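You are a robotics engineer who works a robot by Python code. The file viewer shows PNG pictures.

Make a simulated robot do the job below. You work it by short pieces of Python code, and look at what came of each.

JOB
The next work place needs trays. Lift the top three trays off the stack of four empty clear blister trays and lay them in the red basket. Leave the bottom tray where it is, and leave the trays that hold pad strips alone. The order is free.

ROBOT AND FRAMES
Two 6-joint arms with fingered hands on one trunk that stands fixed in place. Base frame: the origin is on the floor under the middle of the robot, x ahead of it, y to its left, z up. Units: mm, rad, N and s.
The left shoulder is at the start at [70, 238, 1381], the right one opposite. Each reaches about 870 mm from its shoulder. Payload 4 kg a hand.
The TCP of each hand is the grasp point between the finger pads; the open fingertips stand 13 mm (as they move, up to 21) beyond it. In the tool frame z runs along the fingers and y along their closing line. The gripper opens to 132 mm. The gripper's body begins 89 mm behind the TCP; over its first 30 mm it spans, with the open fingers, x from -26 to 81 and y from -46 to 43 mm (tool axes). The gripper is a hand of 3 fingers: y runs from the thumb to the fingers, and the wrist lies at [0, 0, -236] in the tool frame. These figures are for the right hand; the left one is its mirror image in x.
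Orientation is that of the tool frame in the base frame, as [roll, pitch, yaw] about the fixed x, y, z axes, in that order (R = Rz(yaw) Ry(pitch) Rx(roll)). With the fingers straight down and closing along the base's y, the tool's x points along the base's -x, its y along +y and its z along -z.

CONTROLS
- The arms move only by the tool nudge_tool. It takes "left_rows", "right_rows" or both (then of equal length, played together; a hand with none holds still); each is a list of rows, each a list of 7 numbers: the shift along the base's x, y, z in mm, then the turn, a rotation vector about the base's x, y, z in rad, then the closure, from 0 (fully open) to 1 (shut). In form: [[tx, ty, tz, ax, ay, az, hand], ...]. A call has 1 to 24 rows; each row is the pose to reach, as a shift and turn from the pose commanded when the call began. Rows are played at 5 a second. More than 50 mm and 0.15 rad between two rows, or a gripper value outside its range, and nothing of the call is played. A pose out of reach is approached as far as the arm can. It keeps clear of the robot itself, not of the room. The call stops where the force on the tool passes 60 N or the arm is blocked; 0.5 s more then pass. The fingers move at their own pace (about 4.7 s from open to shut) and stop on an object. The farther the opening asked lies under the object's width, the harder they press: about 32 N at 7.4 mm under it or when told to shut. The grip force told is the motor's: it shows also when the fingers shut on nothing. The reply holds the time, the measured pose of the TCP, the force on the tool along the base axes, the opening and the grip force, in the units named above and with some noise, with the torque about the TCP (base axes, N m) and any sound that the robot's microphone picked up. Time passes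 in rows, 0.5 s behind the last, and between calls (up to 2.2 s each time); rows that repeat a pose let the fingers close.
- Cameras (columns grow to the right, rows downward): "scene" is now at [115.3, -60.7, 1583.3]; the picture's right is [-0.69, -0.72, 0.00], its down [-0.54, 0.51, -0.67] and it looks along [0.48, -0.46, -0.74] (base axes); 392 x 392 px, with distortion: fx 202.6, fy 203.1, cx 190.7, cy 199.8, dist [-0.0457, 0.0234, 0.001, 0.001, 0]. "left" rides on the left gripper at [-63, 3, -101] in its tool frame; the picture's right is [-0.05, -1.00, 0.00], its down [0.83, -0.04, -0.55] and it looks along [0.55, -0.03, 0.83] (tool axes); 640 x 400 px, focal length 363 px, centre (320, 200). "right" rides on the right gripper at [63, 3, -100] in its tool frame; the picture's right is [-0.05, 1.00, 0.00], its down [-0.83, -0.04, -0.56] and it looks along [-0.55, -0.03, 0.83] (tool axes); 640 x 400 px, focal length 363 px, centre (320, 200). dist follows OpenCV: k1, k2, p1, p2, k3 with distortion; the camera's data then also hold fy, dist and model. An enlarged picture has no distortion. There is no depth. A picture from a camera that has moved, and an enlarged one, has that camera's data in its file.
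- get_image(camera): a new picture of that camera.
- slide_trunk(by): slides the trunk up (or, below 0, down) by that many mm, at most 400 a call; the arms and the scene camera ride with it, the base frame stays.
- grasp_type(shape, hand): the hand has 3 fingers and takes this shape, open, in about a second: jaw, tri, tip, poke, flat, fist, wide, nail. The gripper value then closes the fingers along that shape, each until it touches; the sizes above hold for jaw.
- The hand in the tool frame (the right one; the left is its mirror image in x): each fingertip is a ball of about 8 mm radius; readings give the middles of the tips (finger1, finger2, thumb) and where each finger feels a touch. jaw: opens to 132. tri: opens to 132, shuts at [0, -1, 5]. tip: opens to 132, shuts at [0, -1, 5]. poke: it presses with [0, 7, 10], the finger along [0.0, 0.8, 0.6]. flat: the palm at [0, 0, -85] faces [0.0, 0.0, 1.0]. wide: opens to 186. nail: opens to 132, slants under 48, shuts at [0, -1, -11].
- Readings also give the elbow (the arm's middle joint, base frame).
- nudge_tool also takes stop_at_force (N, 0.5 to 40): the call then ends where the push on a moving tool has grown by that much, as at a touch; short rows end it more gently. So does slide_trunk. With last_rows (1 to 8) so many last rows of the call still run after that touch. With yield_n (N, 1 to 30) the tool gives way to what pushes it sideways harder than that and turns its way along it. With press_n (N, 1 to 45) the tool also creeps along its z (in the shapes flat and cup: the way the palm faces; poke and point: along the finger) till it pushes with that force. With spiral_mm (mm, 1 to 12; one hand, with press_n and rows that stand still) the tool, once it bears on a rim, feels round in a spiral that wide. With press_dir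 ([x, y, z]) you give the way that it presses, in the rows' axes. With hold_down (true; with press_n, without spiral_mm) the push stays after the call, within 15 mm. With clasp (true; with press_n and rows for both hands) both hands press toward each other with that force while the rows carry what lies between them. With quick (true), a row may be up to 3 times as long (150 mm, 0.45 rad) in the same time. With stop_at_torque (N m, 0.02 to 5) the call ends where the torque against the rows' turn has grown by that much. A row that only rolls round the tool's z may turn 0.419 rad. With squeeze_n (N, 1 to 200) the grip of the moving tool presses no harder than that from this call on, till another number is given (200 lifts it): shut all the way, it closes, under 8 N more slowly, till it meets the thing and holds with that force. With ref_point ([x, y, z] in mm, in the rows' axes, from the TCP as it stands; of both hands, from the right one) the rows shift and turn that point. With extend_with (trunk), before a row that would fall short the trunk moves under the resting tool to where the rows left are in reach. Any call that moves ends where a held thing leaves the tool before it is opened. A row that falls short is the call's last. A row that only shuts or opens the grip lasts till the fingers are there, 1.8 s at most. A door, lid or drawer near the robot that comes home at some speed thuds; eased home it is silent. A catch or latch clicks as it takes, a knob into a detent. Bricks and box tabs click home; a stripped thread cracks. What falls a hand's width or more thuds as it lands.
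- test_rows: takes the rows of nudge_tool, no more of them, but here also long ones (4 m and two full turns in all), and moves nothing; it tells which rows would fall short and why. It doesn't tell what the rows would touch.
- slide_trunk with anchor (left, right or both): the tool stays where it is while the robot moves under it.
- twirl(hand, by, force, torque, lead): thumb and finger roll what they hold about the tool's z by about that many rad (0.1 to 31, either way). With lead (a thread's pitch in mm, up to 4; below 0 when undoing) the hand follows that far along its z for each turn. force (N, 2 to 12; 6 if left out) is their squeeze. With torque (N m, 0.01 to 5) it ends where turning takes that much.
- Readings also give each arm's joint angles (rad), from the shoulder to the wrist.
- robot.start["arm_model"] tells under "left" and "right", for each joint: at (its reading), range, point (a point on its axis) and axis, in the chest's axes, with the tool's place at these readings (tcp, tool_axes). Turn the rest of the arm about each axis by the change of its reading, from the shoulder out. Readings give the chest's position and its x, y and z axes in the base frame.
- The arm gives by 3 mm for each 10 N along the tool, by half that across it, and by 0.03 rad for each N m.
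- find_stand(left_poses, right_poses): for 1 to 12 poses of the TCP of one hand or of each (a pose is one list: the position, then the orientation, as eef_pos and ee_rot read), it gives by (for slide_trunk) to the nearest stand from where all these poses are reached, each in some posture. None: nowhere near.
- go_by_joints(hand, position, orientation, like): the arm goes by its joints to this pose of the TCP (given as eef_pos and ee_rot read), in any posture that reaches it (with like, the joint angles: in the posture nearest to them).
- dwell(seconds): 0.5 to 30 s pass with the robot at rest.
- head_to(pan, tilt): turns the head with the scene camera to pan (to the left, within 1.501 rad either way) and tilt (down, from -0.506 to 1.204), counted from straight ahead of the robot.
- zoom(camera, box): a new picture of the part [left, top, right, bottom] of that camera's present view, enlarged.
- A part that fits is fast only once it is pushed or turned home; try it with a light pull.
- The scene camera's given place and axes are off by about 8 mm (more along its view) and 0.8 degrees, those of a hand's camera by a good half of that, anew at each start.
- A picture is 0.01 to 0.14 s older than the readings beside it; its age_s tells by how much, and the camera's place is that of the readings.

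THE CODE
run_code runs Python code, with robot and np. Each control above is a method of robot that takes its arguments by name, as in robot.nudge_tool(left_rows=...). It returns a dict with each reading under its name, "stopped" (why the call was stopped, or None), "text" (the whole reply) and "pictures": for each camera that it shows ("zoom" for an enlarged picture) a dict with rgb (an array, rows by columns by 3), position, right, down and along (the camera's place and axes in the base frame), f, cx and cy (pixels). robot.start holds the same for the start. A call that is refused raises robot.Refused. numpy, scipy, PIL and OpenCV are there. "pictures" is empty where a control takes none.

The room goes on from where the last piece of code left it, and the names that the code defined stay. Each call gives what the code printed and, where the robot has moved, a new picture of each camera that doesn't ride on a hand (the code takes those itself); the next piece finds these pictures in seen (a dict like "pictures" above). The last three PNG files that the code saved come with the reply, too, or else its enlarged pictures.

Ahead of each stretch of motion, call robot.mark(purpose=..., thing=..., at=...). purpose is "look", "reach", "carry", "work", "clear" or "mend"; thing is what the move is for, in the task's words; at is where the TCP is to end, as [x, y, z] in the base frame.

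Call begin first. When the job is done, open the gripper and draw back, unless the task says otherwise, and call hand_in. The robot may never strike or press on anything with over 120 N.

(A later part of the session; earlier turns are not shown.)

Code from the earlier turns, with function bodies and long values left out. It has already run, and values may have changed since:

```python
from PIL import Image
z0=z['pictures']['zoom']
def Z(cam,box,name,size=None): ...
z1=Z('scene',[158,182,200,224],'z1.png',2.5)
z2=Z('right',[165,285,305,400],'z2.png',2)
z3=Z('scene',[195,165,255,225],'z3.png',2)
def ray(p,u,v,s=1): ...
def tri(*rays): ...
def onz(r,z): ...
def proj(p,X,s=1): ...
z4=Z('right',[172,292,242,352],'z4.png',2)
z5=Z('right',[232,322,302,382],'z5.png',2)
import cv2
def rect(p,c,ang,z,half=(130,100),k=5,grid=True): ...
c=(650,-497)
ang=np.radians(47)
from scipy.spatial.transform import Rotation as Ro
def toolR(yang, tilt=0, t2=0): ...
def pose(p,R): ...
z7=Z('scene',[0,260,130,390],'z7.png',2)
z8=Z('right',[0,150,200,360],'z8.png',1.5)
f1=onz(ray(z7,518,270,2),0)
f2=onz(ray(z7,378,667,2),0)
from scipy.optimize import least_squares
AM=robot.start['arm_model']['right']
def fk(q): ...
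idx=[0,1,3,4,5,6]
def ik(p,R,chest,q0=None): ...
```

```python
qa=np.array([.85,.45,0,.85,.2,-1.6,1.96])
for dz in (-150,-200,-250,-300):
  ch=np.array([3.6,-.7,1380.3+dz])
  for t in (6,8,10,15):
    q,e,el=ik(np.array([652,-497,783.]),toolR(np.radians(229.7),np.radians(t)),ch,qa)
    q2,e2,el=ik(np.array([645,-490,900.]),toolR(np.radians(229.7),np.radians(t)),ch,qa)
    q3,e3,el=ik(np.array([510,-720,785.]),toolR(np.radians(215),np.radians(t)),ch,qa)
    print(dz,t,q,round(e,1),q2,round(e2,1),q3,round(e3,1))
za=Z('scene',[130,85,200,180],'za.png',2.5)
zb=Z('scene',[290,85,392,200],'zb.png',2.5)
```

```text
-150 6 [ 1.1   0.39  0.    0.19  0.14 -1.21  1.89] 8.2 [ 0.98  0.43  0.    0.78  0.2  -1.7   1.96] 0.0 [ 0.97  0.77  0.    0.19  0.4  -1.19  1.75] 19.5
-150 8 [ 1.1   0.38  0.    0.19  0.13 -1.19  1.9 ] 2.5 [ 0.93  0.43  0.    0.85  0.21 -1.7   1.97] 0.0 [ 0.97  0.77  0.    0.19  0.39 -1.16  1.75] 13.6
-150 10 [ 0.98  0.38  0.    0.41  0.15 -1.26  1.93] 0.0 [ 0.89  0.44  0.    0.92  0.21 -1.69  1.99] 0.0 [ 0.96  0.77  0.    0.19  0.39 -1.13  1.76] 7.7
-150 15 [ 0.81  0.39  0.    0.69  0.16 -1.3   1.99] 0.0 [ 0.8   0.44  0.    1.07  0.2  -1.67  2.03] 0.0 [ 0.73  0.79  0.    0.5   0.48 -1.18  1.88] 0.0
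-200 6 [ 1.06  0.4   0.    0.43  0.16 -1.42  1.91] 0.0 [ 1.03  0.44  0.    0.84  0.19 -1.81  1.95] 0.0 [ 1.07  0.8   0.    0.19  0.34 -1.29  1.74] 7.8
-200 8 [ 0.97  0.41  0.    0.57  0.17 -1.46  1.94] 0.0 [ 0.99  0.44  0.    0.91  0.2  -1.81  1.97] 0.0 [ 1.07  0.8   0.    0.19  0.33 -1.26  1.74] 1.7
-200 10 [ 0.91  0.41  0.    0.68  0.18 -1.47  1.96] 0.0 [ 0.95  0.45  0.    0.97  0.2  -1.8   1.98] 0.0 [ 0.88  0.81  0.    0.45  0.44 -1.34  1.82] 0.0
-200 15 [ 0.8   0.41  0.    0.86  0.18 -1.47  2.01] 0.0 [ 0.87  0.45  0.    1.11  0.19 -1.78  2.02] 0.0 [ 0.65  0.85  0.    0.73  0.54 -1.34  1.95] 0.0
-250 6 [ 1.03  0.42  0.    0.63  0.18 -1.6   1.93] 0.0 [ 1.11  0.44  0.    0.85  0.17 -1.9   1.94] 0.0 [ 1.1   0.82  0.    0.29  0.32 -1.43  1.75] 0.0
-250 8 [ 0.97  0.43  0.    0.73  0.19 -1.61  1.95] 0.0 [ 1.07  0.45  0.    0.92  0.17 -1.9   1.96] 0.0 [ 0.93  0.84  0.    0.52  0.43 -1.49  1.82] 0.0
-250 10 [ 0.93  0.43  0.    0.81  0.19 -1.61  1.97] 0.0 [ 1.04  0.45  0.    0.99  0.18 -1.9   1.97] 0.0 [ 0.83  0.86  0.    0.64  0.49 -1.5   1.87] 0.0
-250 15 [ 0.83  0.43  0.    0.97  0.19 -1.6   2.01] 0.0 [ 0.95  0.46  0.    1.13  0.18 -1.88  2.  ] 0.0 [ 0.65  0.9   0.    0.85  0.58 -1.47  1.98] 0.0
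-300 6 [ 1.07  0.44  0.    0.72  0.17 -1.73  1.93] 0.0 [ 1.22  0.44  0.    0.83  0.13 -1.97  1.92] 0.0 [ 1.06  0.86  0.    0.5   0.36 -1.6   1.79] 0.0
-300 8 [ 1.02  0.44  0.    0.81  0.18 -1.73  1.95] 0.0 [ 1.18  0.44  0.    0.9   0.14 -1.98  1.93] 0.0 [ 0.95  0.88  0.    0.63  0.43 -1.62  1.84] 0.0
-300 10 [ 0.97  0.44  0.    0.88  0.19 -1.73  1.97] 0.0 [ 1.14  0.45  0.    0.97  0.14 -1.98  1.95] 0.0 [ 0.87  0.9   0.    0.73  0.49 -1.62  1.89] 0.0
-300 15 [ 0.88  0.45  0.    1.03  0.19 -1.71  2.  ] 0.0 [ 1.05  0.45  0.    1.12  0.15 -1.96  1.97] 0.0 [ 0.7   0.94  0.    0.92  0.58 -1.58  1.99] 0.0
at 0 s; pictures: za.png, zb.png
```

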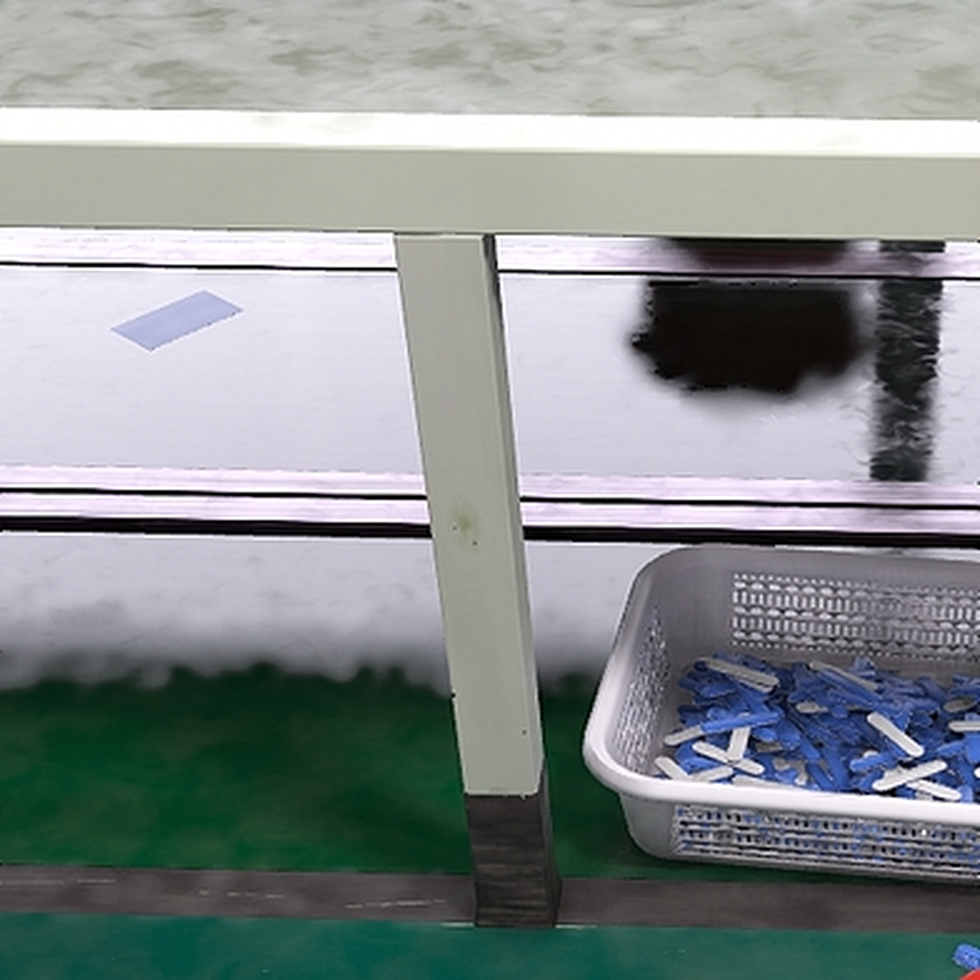

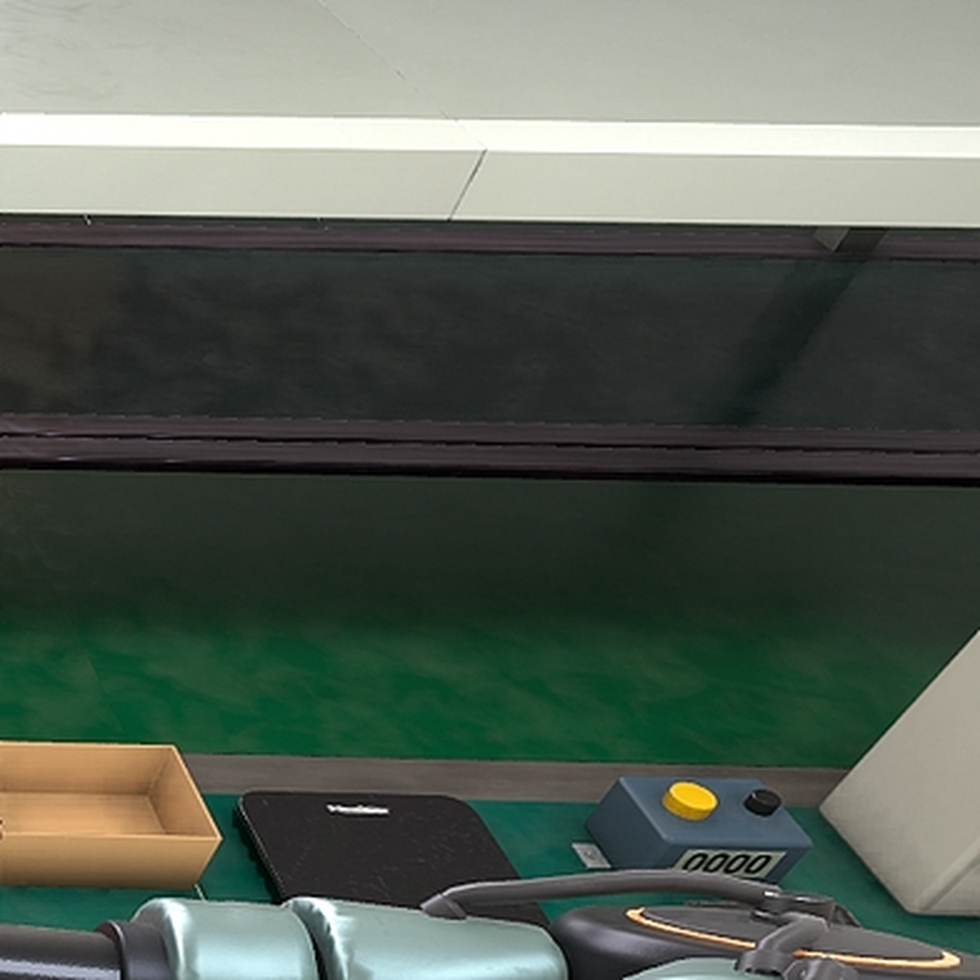

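```python
ch=np.array([3.6,-.7,1380.3])
Rh=toolR(np.radians(229.7),np.radians(9))
ph=np.array([642.5,-489,865+250.])
qh,e,el=ik(ph,Rh,ch,qa); print(qh,e,el)
q0=np.array(AM['at'])
p0=fk(q0)[0]+ch
for s in np.linspace(0,1,11):
    P,R,pts=fk(q0+(qh-q0)*s);P=P+ch
    d=(ph-p0)/np.linalg.norm(ph-p0); tt=np.clip((P-p0)@d,0,np.linalg.norm(ph-p0))
    print(round(s,1),P,round(np.linalg.norm(P-p0-tt*d)),round(P@[.701,-.713,0]),pts[5]+ch)
```

```text
[ 0.98  0.45  0.    0.97  0.2  -1.85  1.98] 6.148739734049503e-13 [ 327.57 -376.89 1246.33]
0.0 [ 314.7 -366.6  971.9] 0 482 [ 314.1 -366.4 1208.3]
0.1 [ 412.32 -307.08 1002.51] 90 508 [ 348.77 -392.7  1213.5 ]
0.2 [ 516.3  -283.44 1081.43] 154 564 [ 381.15 -417.94 1221.18]
0.3 [ 605.78 -313.55 1186.03] 183 648 [ 411.66 -440.95 1230.43]
0.4 [ 664.71 -395.86 1281.07] 192 748 [ 440.96 -460.65 1240.78]
0.5 [ 689.73 -507.35 1332.95] 224 845 [ 469.76 -476.04 1252.2 ]
0.6 [ 690.25 -611.05 1325.2 ] 248 920 [ 498.66 -486.26 1265.13]
0.7 [ 680.87 -670.4  1266.88] 240 955 [ 527.93 -490.63 1280.31]
0.8 [ 671.45 -664.16 1188.7 ] 192 944 [ 557.43 -488.69 1298.68]
0.9 [ 661.49 -595.16 1128.68] 109 888 [ 586.56 -480.18 1321.16]
1.0 [ 642.5 -489.  1115. ] 0 799 [ 614.27 -465.1  1348.49]
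at 0 s; pictures: none, as the robot has not moved
```

```python
robot.mark(purpose='reach',thing='top three trays of the stack',at=[642.5,-489,865])
try:
    r=robot.go_by_joints(hand='right',position=pose(ph,Rh)[:3],orientation=pose(ph,Rh)[3:],like=[float(x) for x in qh])
    print(r['text'])
except robot.Refused as e:
    print('refused',e)
```

```text
time_s: 6.8
left_eef_pos: [545.2, 236.7, 968.7]
left_ee_rot: [3.14, -0.002, -3.14]
left_force: [-0.1, 0.0, 0.6]
left_ft_torque: [-0.01, -0.02, 0.0]
left_gripper_width: 132.1
left_finger_force: 0.1
left_shape: jaw
left_fingertips: [[-12.1, 73.6, 4.5], [11.8, 73.7, 4.7], [0.3, -74.8, 4.2]]
left_joint angles: [0.466, 0.0, 0.0, 1.52, -0.002, -1.984, 1.571]
left_elbow: [239.5, 234.7, 1106.3]
right_eef_pos: [643.3, -488.9, 1115.1]
right_ee_rot: [3.14, -0.154, -0.703]
right_force: [-0.1, -0.5, 1.0]
right_ft_torque: [-0.01, 0.0, 0.0]
right_gripper_width: 131.5
right_finger_force: 0.1
right_shape: jaw
right_fingertips: [[11.4, 74.1, 5.4], [-12.9, 74.7, 5.4], [-0.3, -75.5, 4.3]]
right_joint angles: [0.977, 0.454, 0.0, 0.998, 0.204, -1.864, 1.986]
right_elbow: [324.1, -377.2, 1247.3]
trunk travel left (down, up): [-826.0, 114.0]
chest position: [4.6, -0.9, 1381.1]
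chest axes: [[1.0, 0.0, -0.0032], [0.0, 1.0, 0.0007], [0.0032, -0.0007, 1.0]]
head pan, tilt: [-0.763, 0.836]
at 7 s; pictures: scene
```

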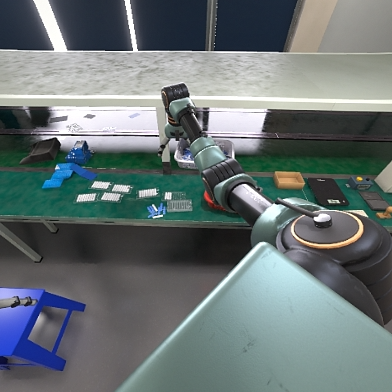

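```python
g=robot.get_image(camera='right'); r1=g['pictures']['right']; st1=g
Image.fromarray(r1['rgb']).resize((1280,800),Image.LANCZOS).save('r1.png')
print({k:v for k,v in r1.items() if k!='rgb'}); print(g.keys())
u,v=proj(r1,[650,-497,780]);print(u,v)
h1=Z('right',[int(u-96),280,int(u+96),400],'h1.png',2)
s1=Z('scene',[195,165,255,225],'s1.png',2)
```

```text
{'position': array([ 676.1, -520.6, 1224.1]), 'right': array([-0.69, -0.73, -0.01]), 'down': array([-0.66,  0.62,  0.42]), 'along': array([-0.3 ,  0.29, -0.91]), 'f': 363.1, 'cx': 320.0, 'cy': 200.0, 'age_s': 0.031}
dict_keys(['stopped', 'text', 'taken', 'pictures'])
323.6213608416843 65.36598641102407
at 7 s; pictures: r1.png, h1.png, s1.png
```

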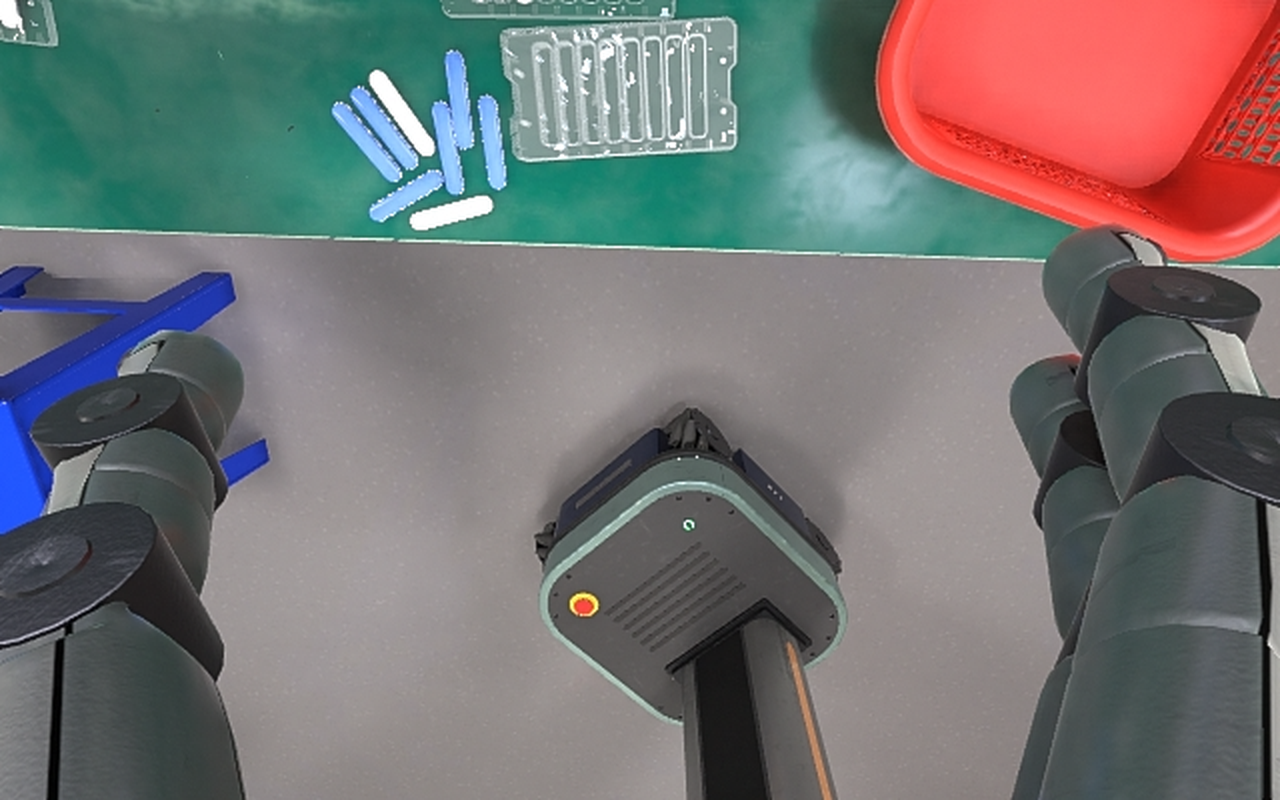

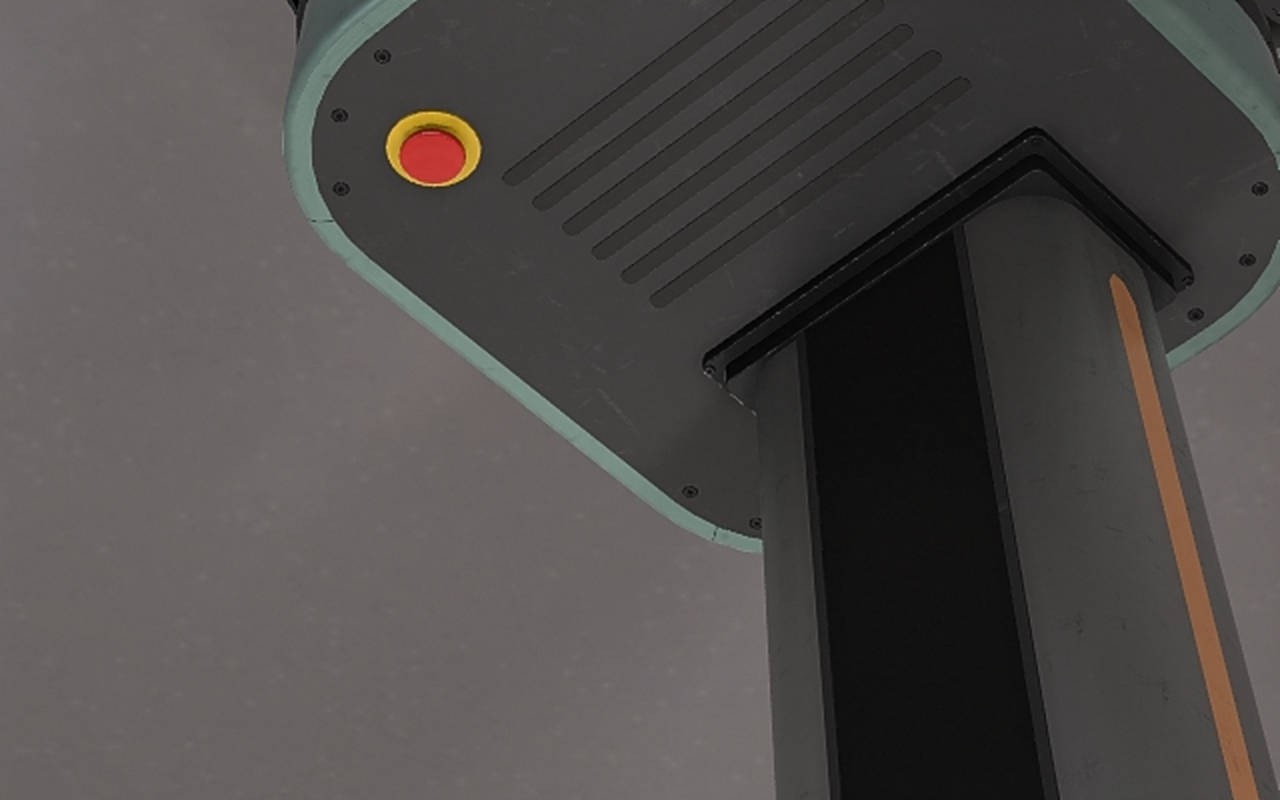

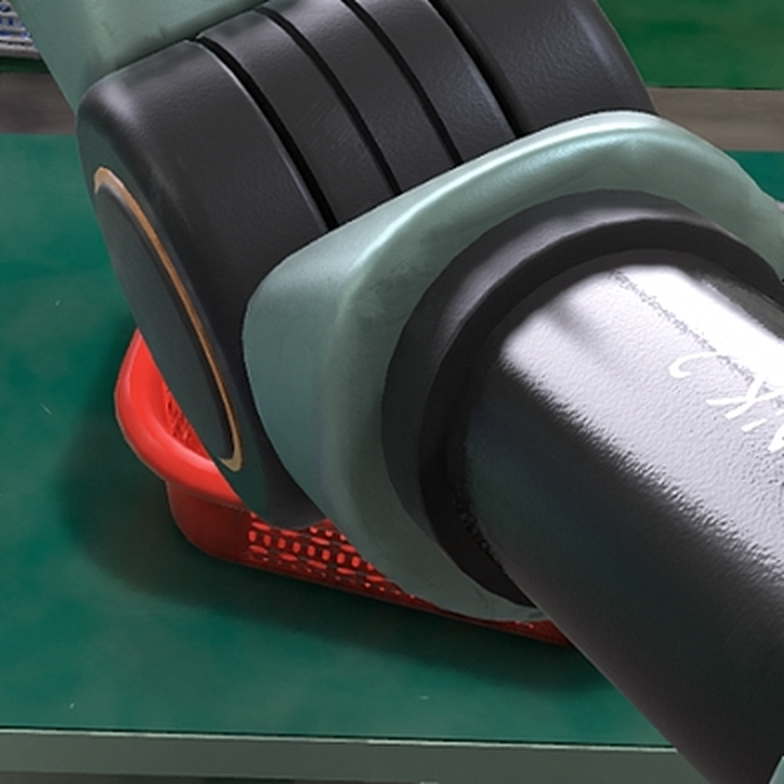

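```python
h1=Z('right',[155,0,379,140],'h1.png',2)
h2=Z('right',[235,0,379,90],'h2.png',2)
h3=Z('right',[416,0,640,140],'h3.png',2)
```

```text
at 7 s; pictures: h1.png, h2.png, h3.png
```

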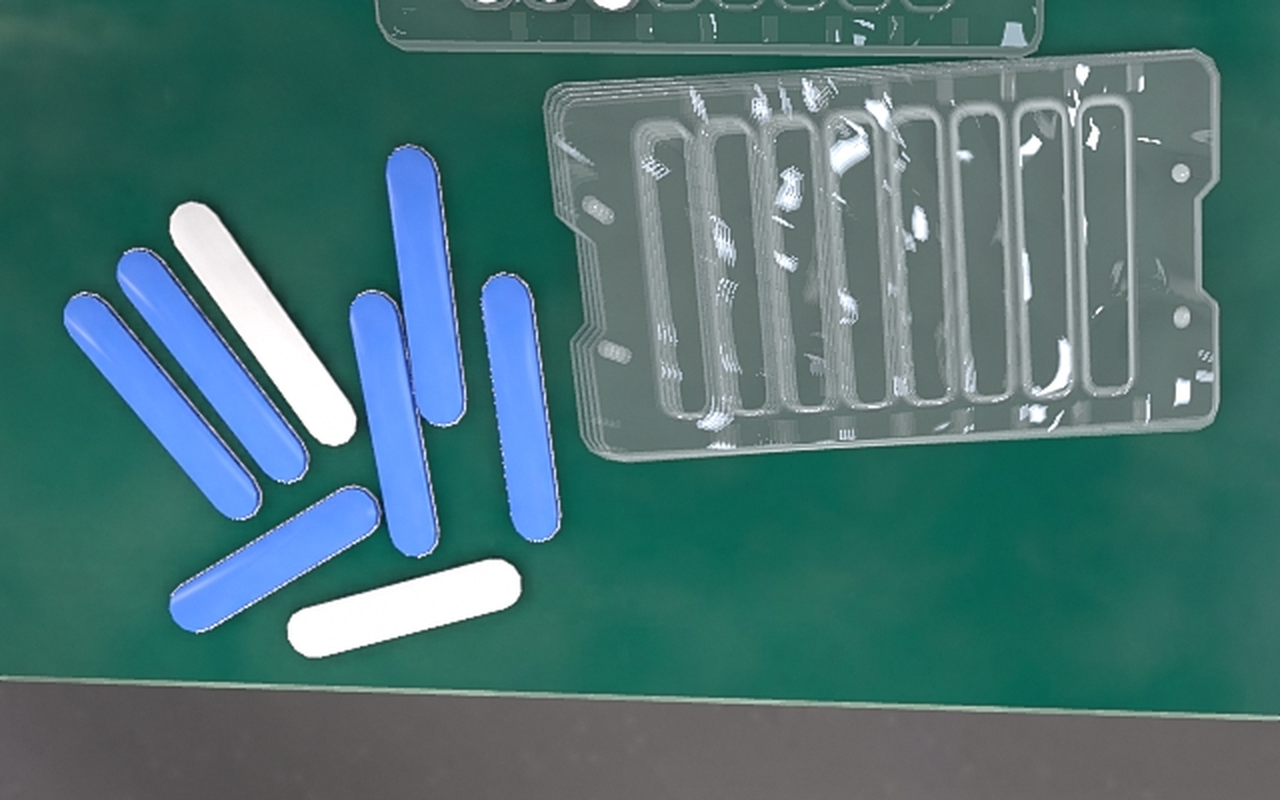

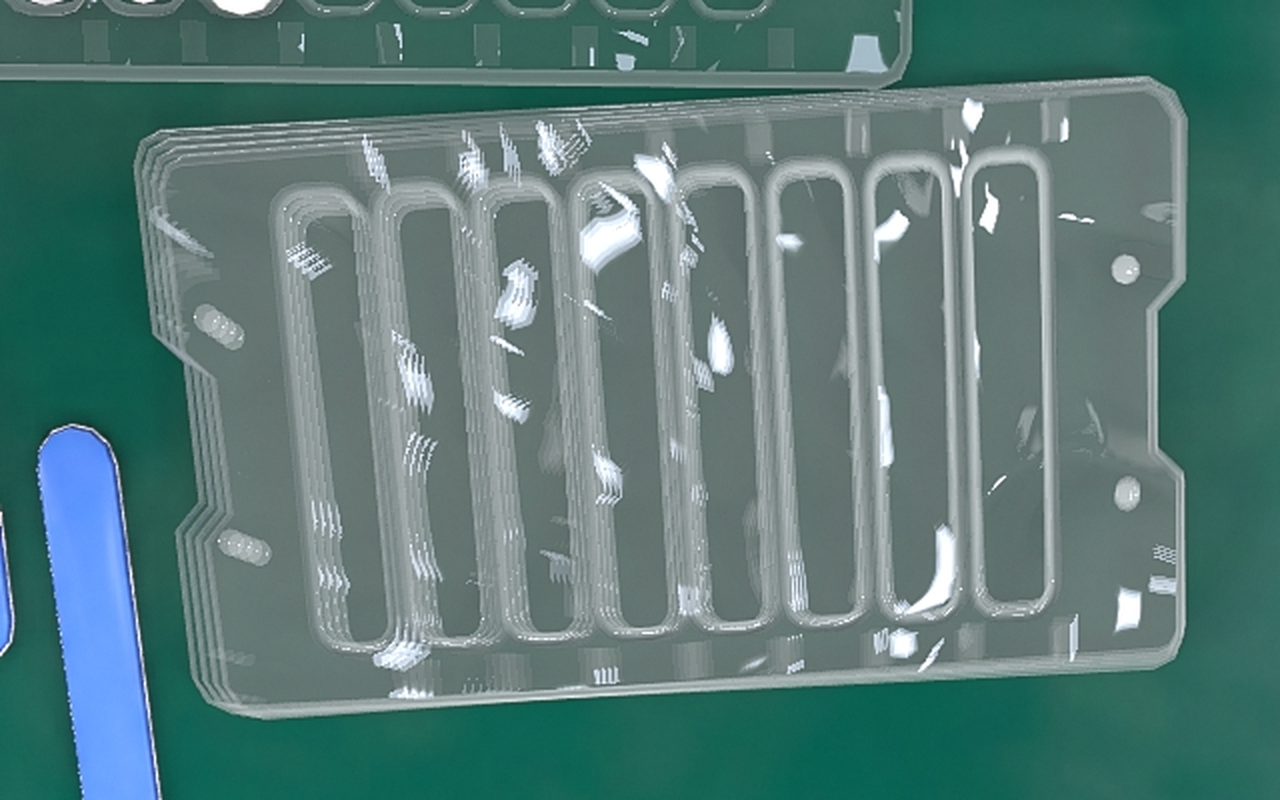

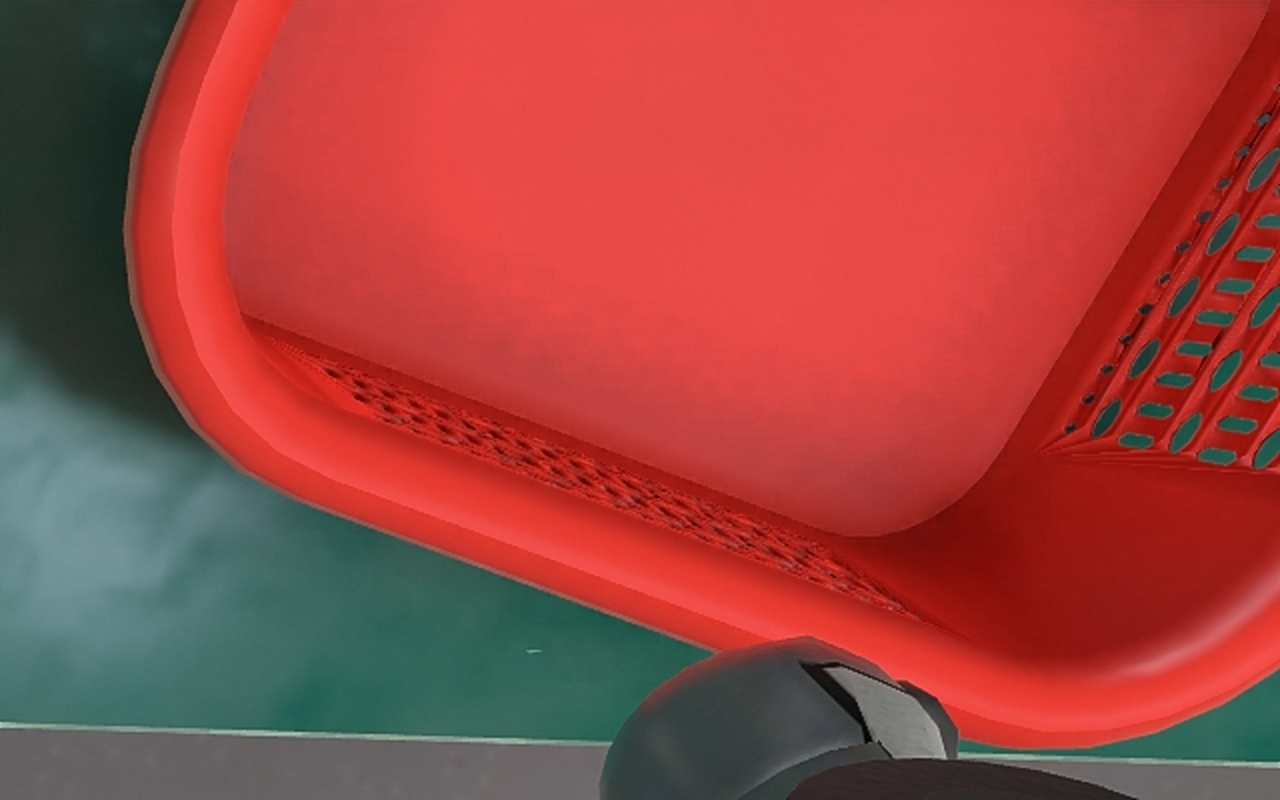

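```python
for n,a,b in [('A',(521,407),(1048,425)),('B',(426,285),(1043,513)),('dot top NL',(608,349),(912,491)),('dot bot NL',(622,354),(917,424))]:
    print(n,*tri(ray(h1,*a,2),ray(z2,*b,2)))
print('dot top FR',*tri(ray(h2,1126,269,2),ray(z4,372,532,2)))
print('dot top NR',*tri(ray(h2,1127,495,2),ray(z4,499,389,2)))
print('dot top FL',*tri(ray(h2,208,318,2),ray(z5,592,568,2)))
print('dot top NL',*tri(ray(h2,233,543,2),ray(z5,735,447,2)))
print('speck',*tri(ray(h3,533,651,2),ray(z8,551,307,1.5)))
```

```text
A [ 708.16 -424.    758.1 ] [1.2, 1.2]
B [ 737.73 -427.72  758.51] [1.3, 1.3]
dot top NL [ 702.16 -449.04  775.92] [1.4, 1.4]
dot bot NL [ 700.13 -448.73  762.66] [1.9, 1.9]
dot top FR [ 646.6  -554.94  774.74] [2.1, 2.1]
dot top NR [ 626.38 -537.71  774.53] [2.0, 2.0]
dot top FL [ 722.56 -466.37  775.89] [1.6, 1.6]
dot top NL [ 702.31 -448.93  775.76] [1.5, 1.5]
speck [ 490.41 -559.37  811.66] [55.7, 55.7]
at 7 s; pictures: none, as the robot has not moved
```

```python
stA=r
robot.mark(purpose='reach',thing='top three trays of the stack',at=[643,-489,865])
r=robot.slide_trunk(by=-250); stB=r
def show(r):
    print(r['stopped'])
    for l in r['text'].split('\n'):
        if not l.startswith('left') and not l.startswith('head') and not l.startswith('chest axes') and not l.startswith('trunk travel'): print(l)
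show(r)
r2=robot.get_image(camera='right')['pictures']['right']
Image.fromarray(r2['rgb']).resize((1280,800),Image.LANCZOS).save('r2.png')
```

```text
None
time_s: 10.4
right_eef_pos: [642.6, -488.3, 866.0]
right_ee_rot: [3.14, -0.154, -0.703]
right_force: [0.0, -0.2, 0.4]
right_ft_torque: [0.0, 0.01, 0.0]
right_gripper_width: 131.5
right_finger_force: 0.0
right_shape: jaw
right_fingertips: [[11.4, 74.1, 5.4], [-12.9, 74.7, 5.4], [-0.3, -75.5, 4.3]]
right_joint angles: [0.979, 0.452, 0.0, 0.993, 0.202, -1.864, 1.986]
right_elbow: [325.0, -377.8, 998.0]
chest position: [3.4, -0.4, 1129.1]
at 10 s; pictures: scene, r2.png
```

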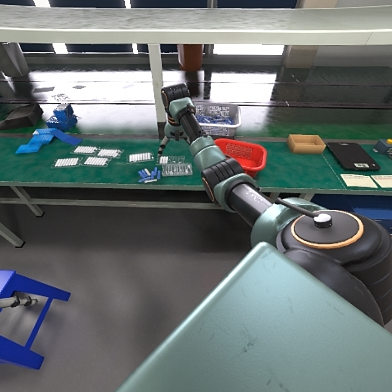

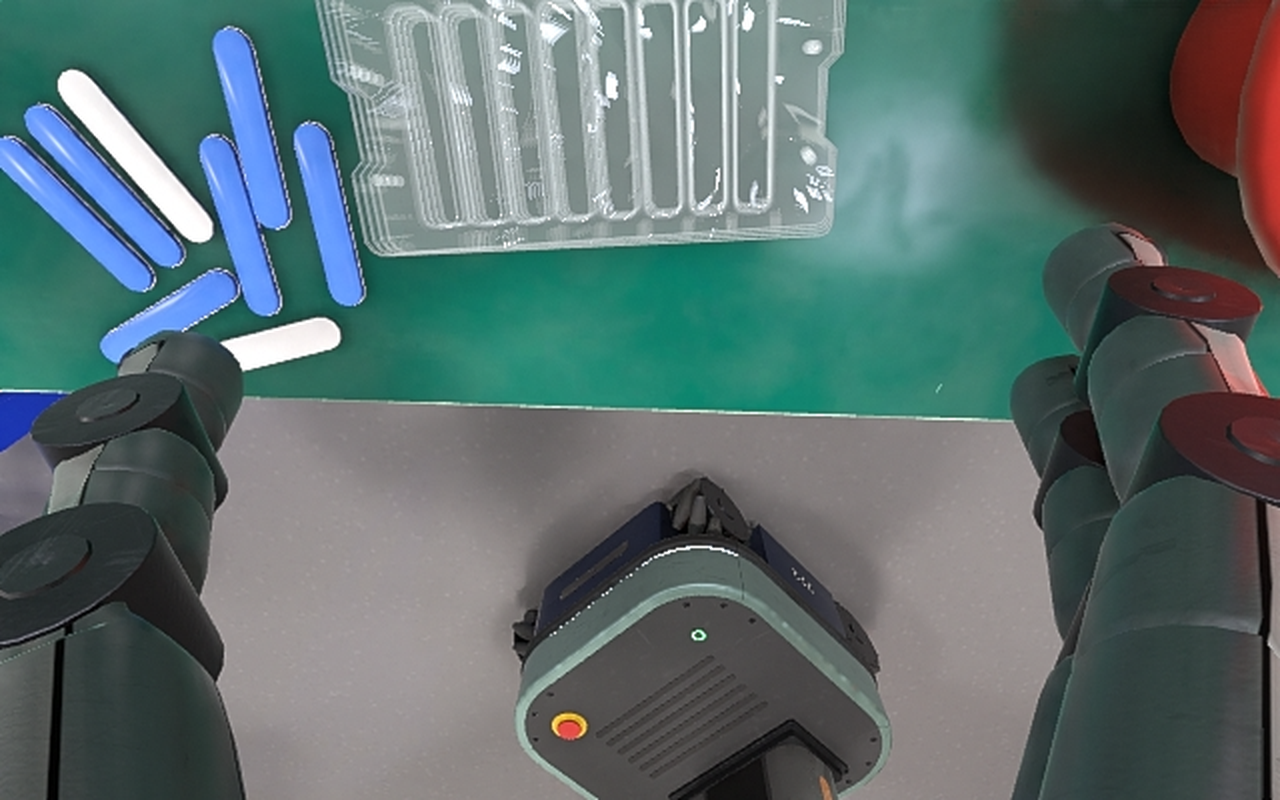

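```python
k1=Z('right',[80,0,272,120],'k1.png',2)
k2=Z('right',[300,0,492,120],'k2.png',2)
s2=Z('scene',[135,135,200,200],'s2.png',3)
```

```text
at 10 s; pictures: k1.png, k2.png, s2.png
```

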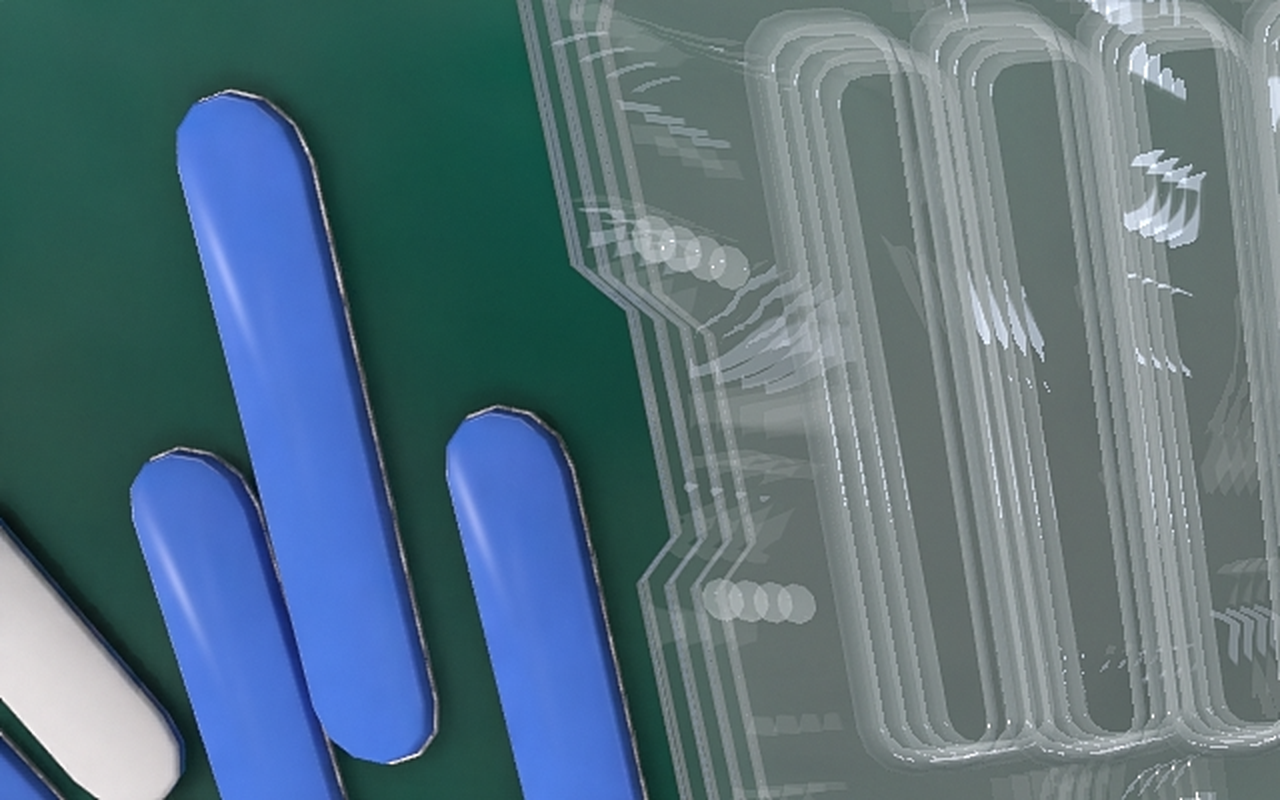

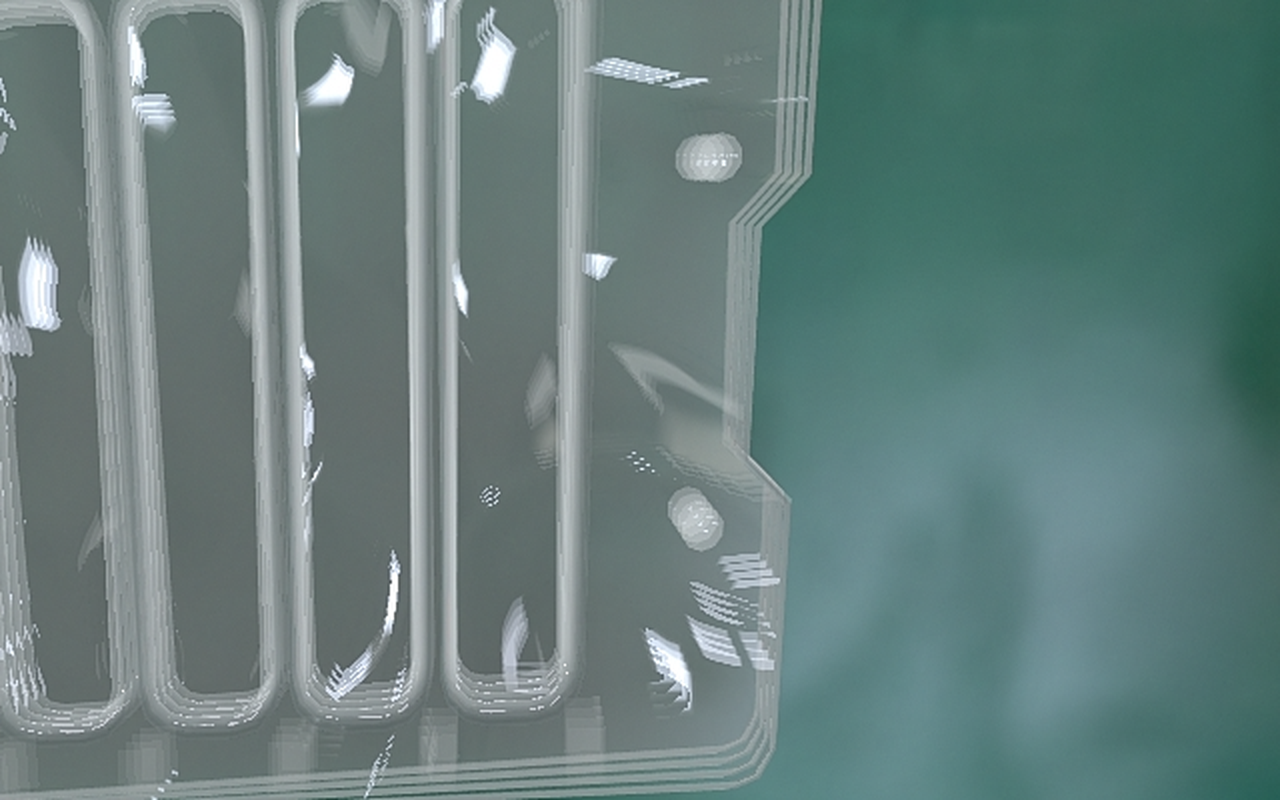

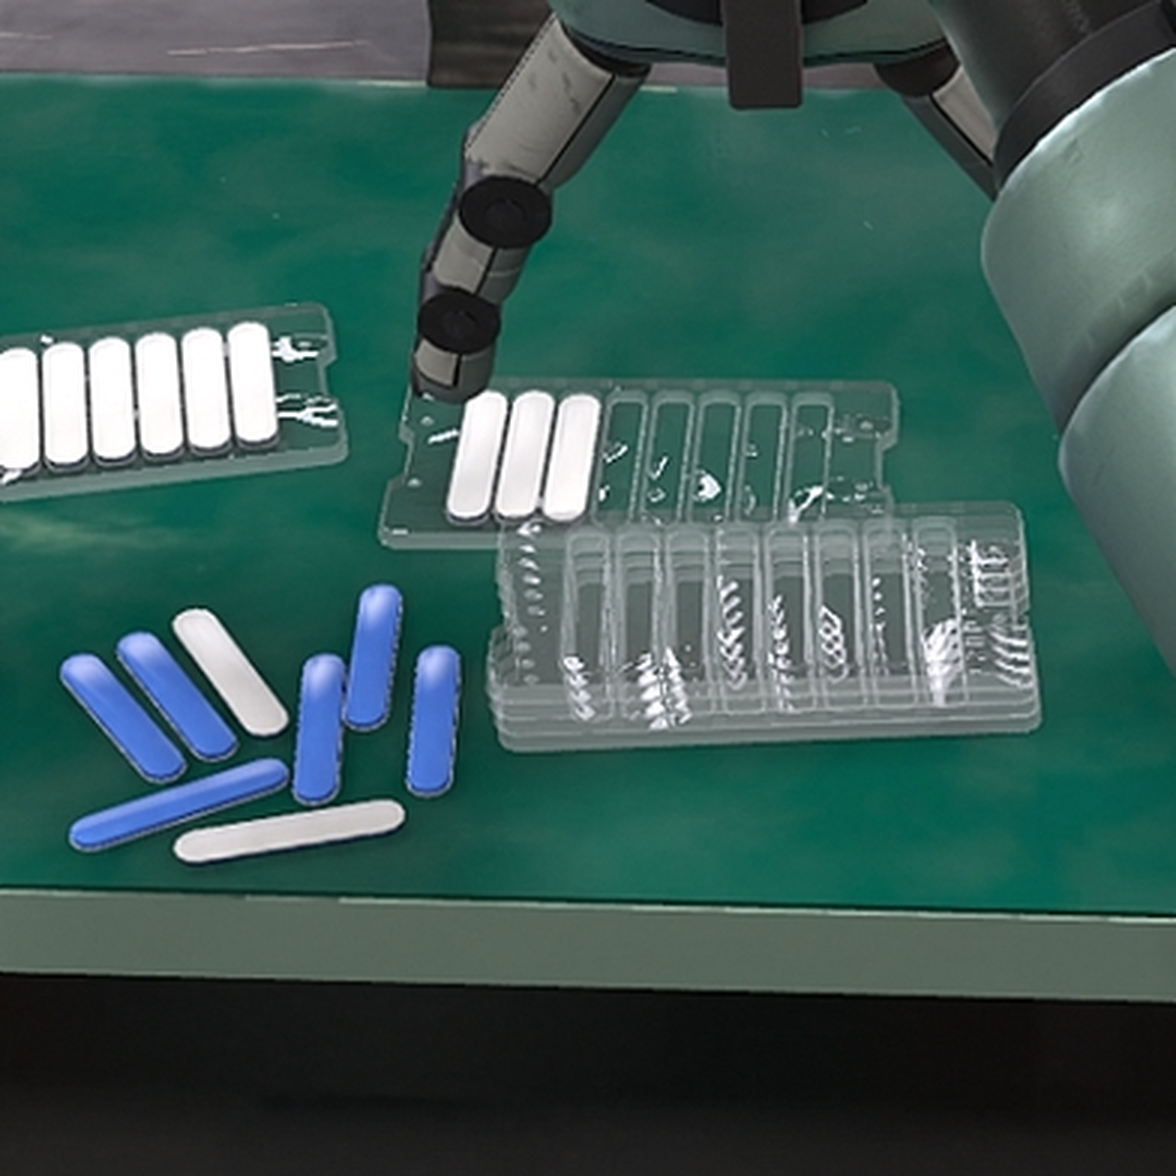

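```python
s3=Z('scene',[207,125,272,190],'s3.png',3)
ft1=Z('right',[0,140,160,240],'ft1.png',2)
ft2=Z('right',[440,105,640,230],'ft2.png',2)
```

```text
at 10 s; pictures: s3.png, ft1.png, ft2.png
```

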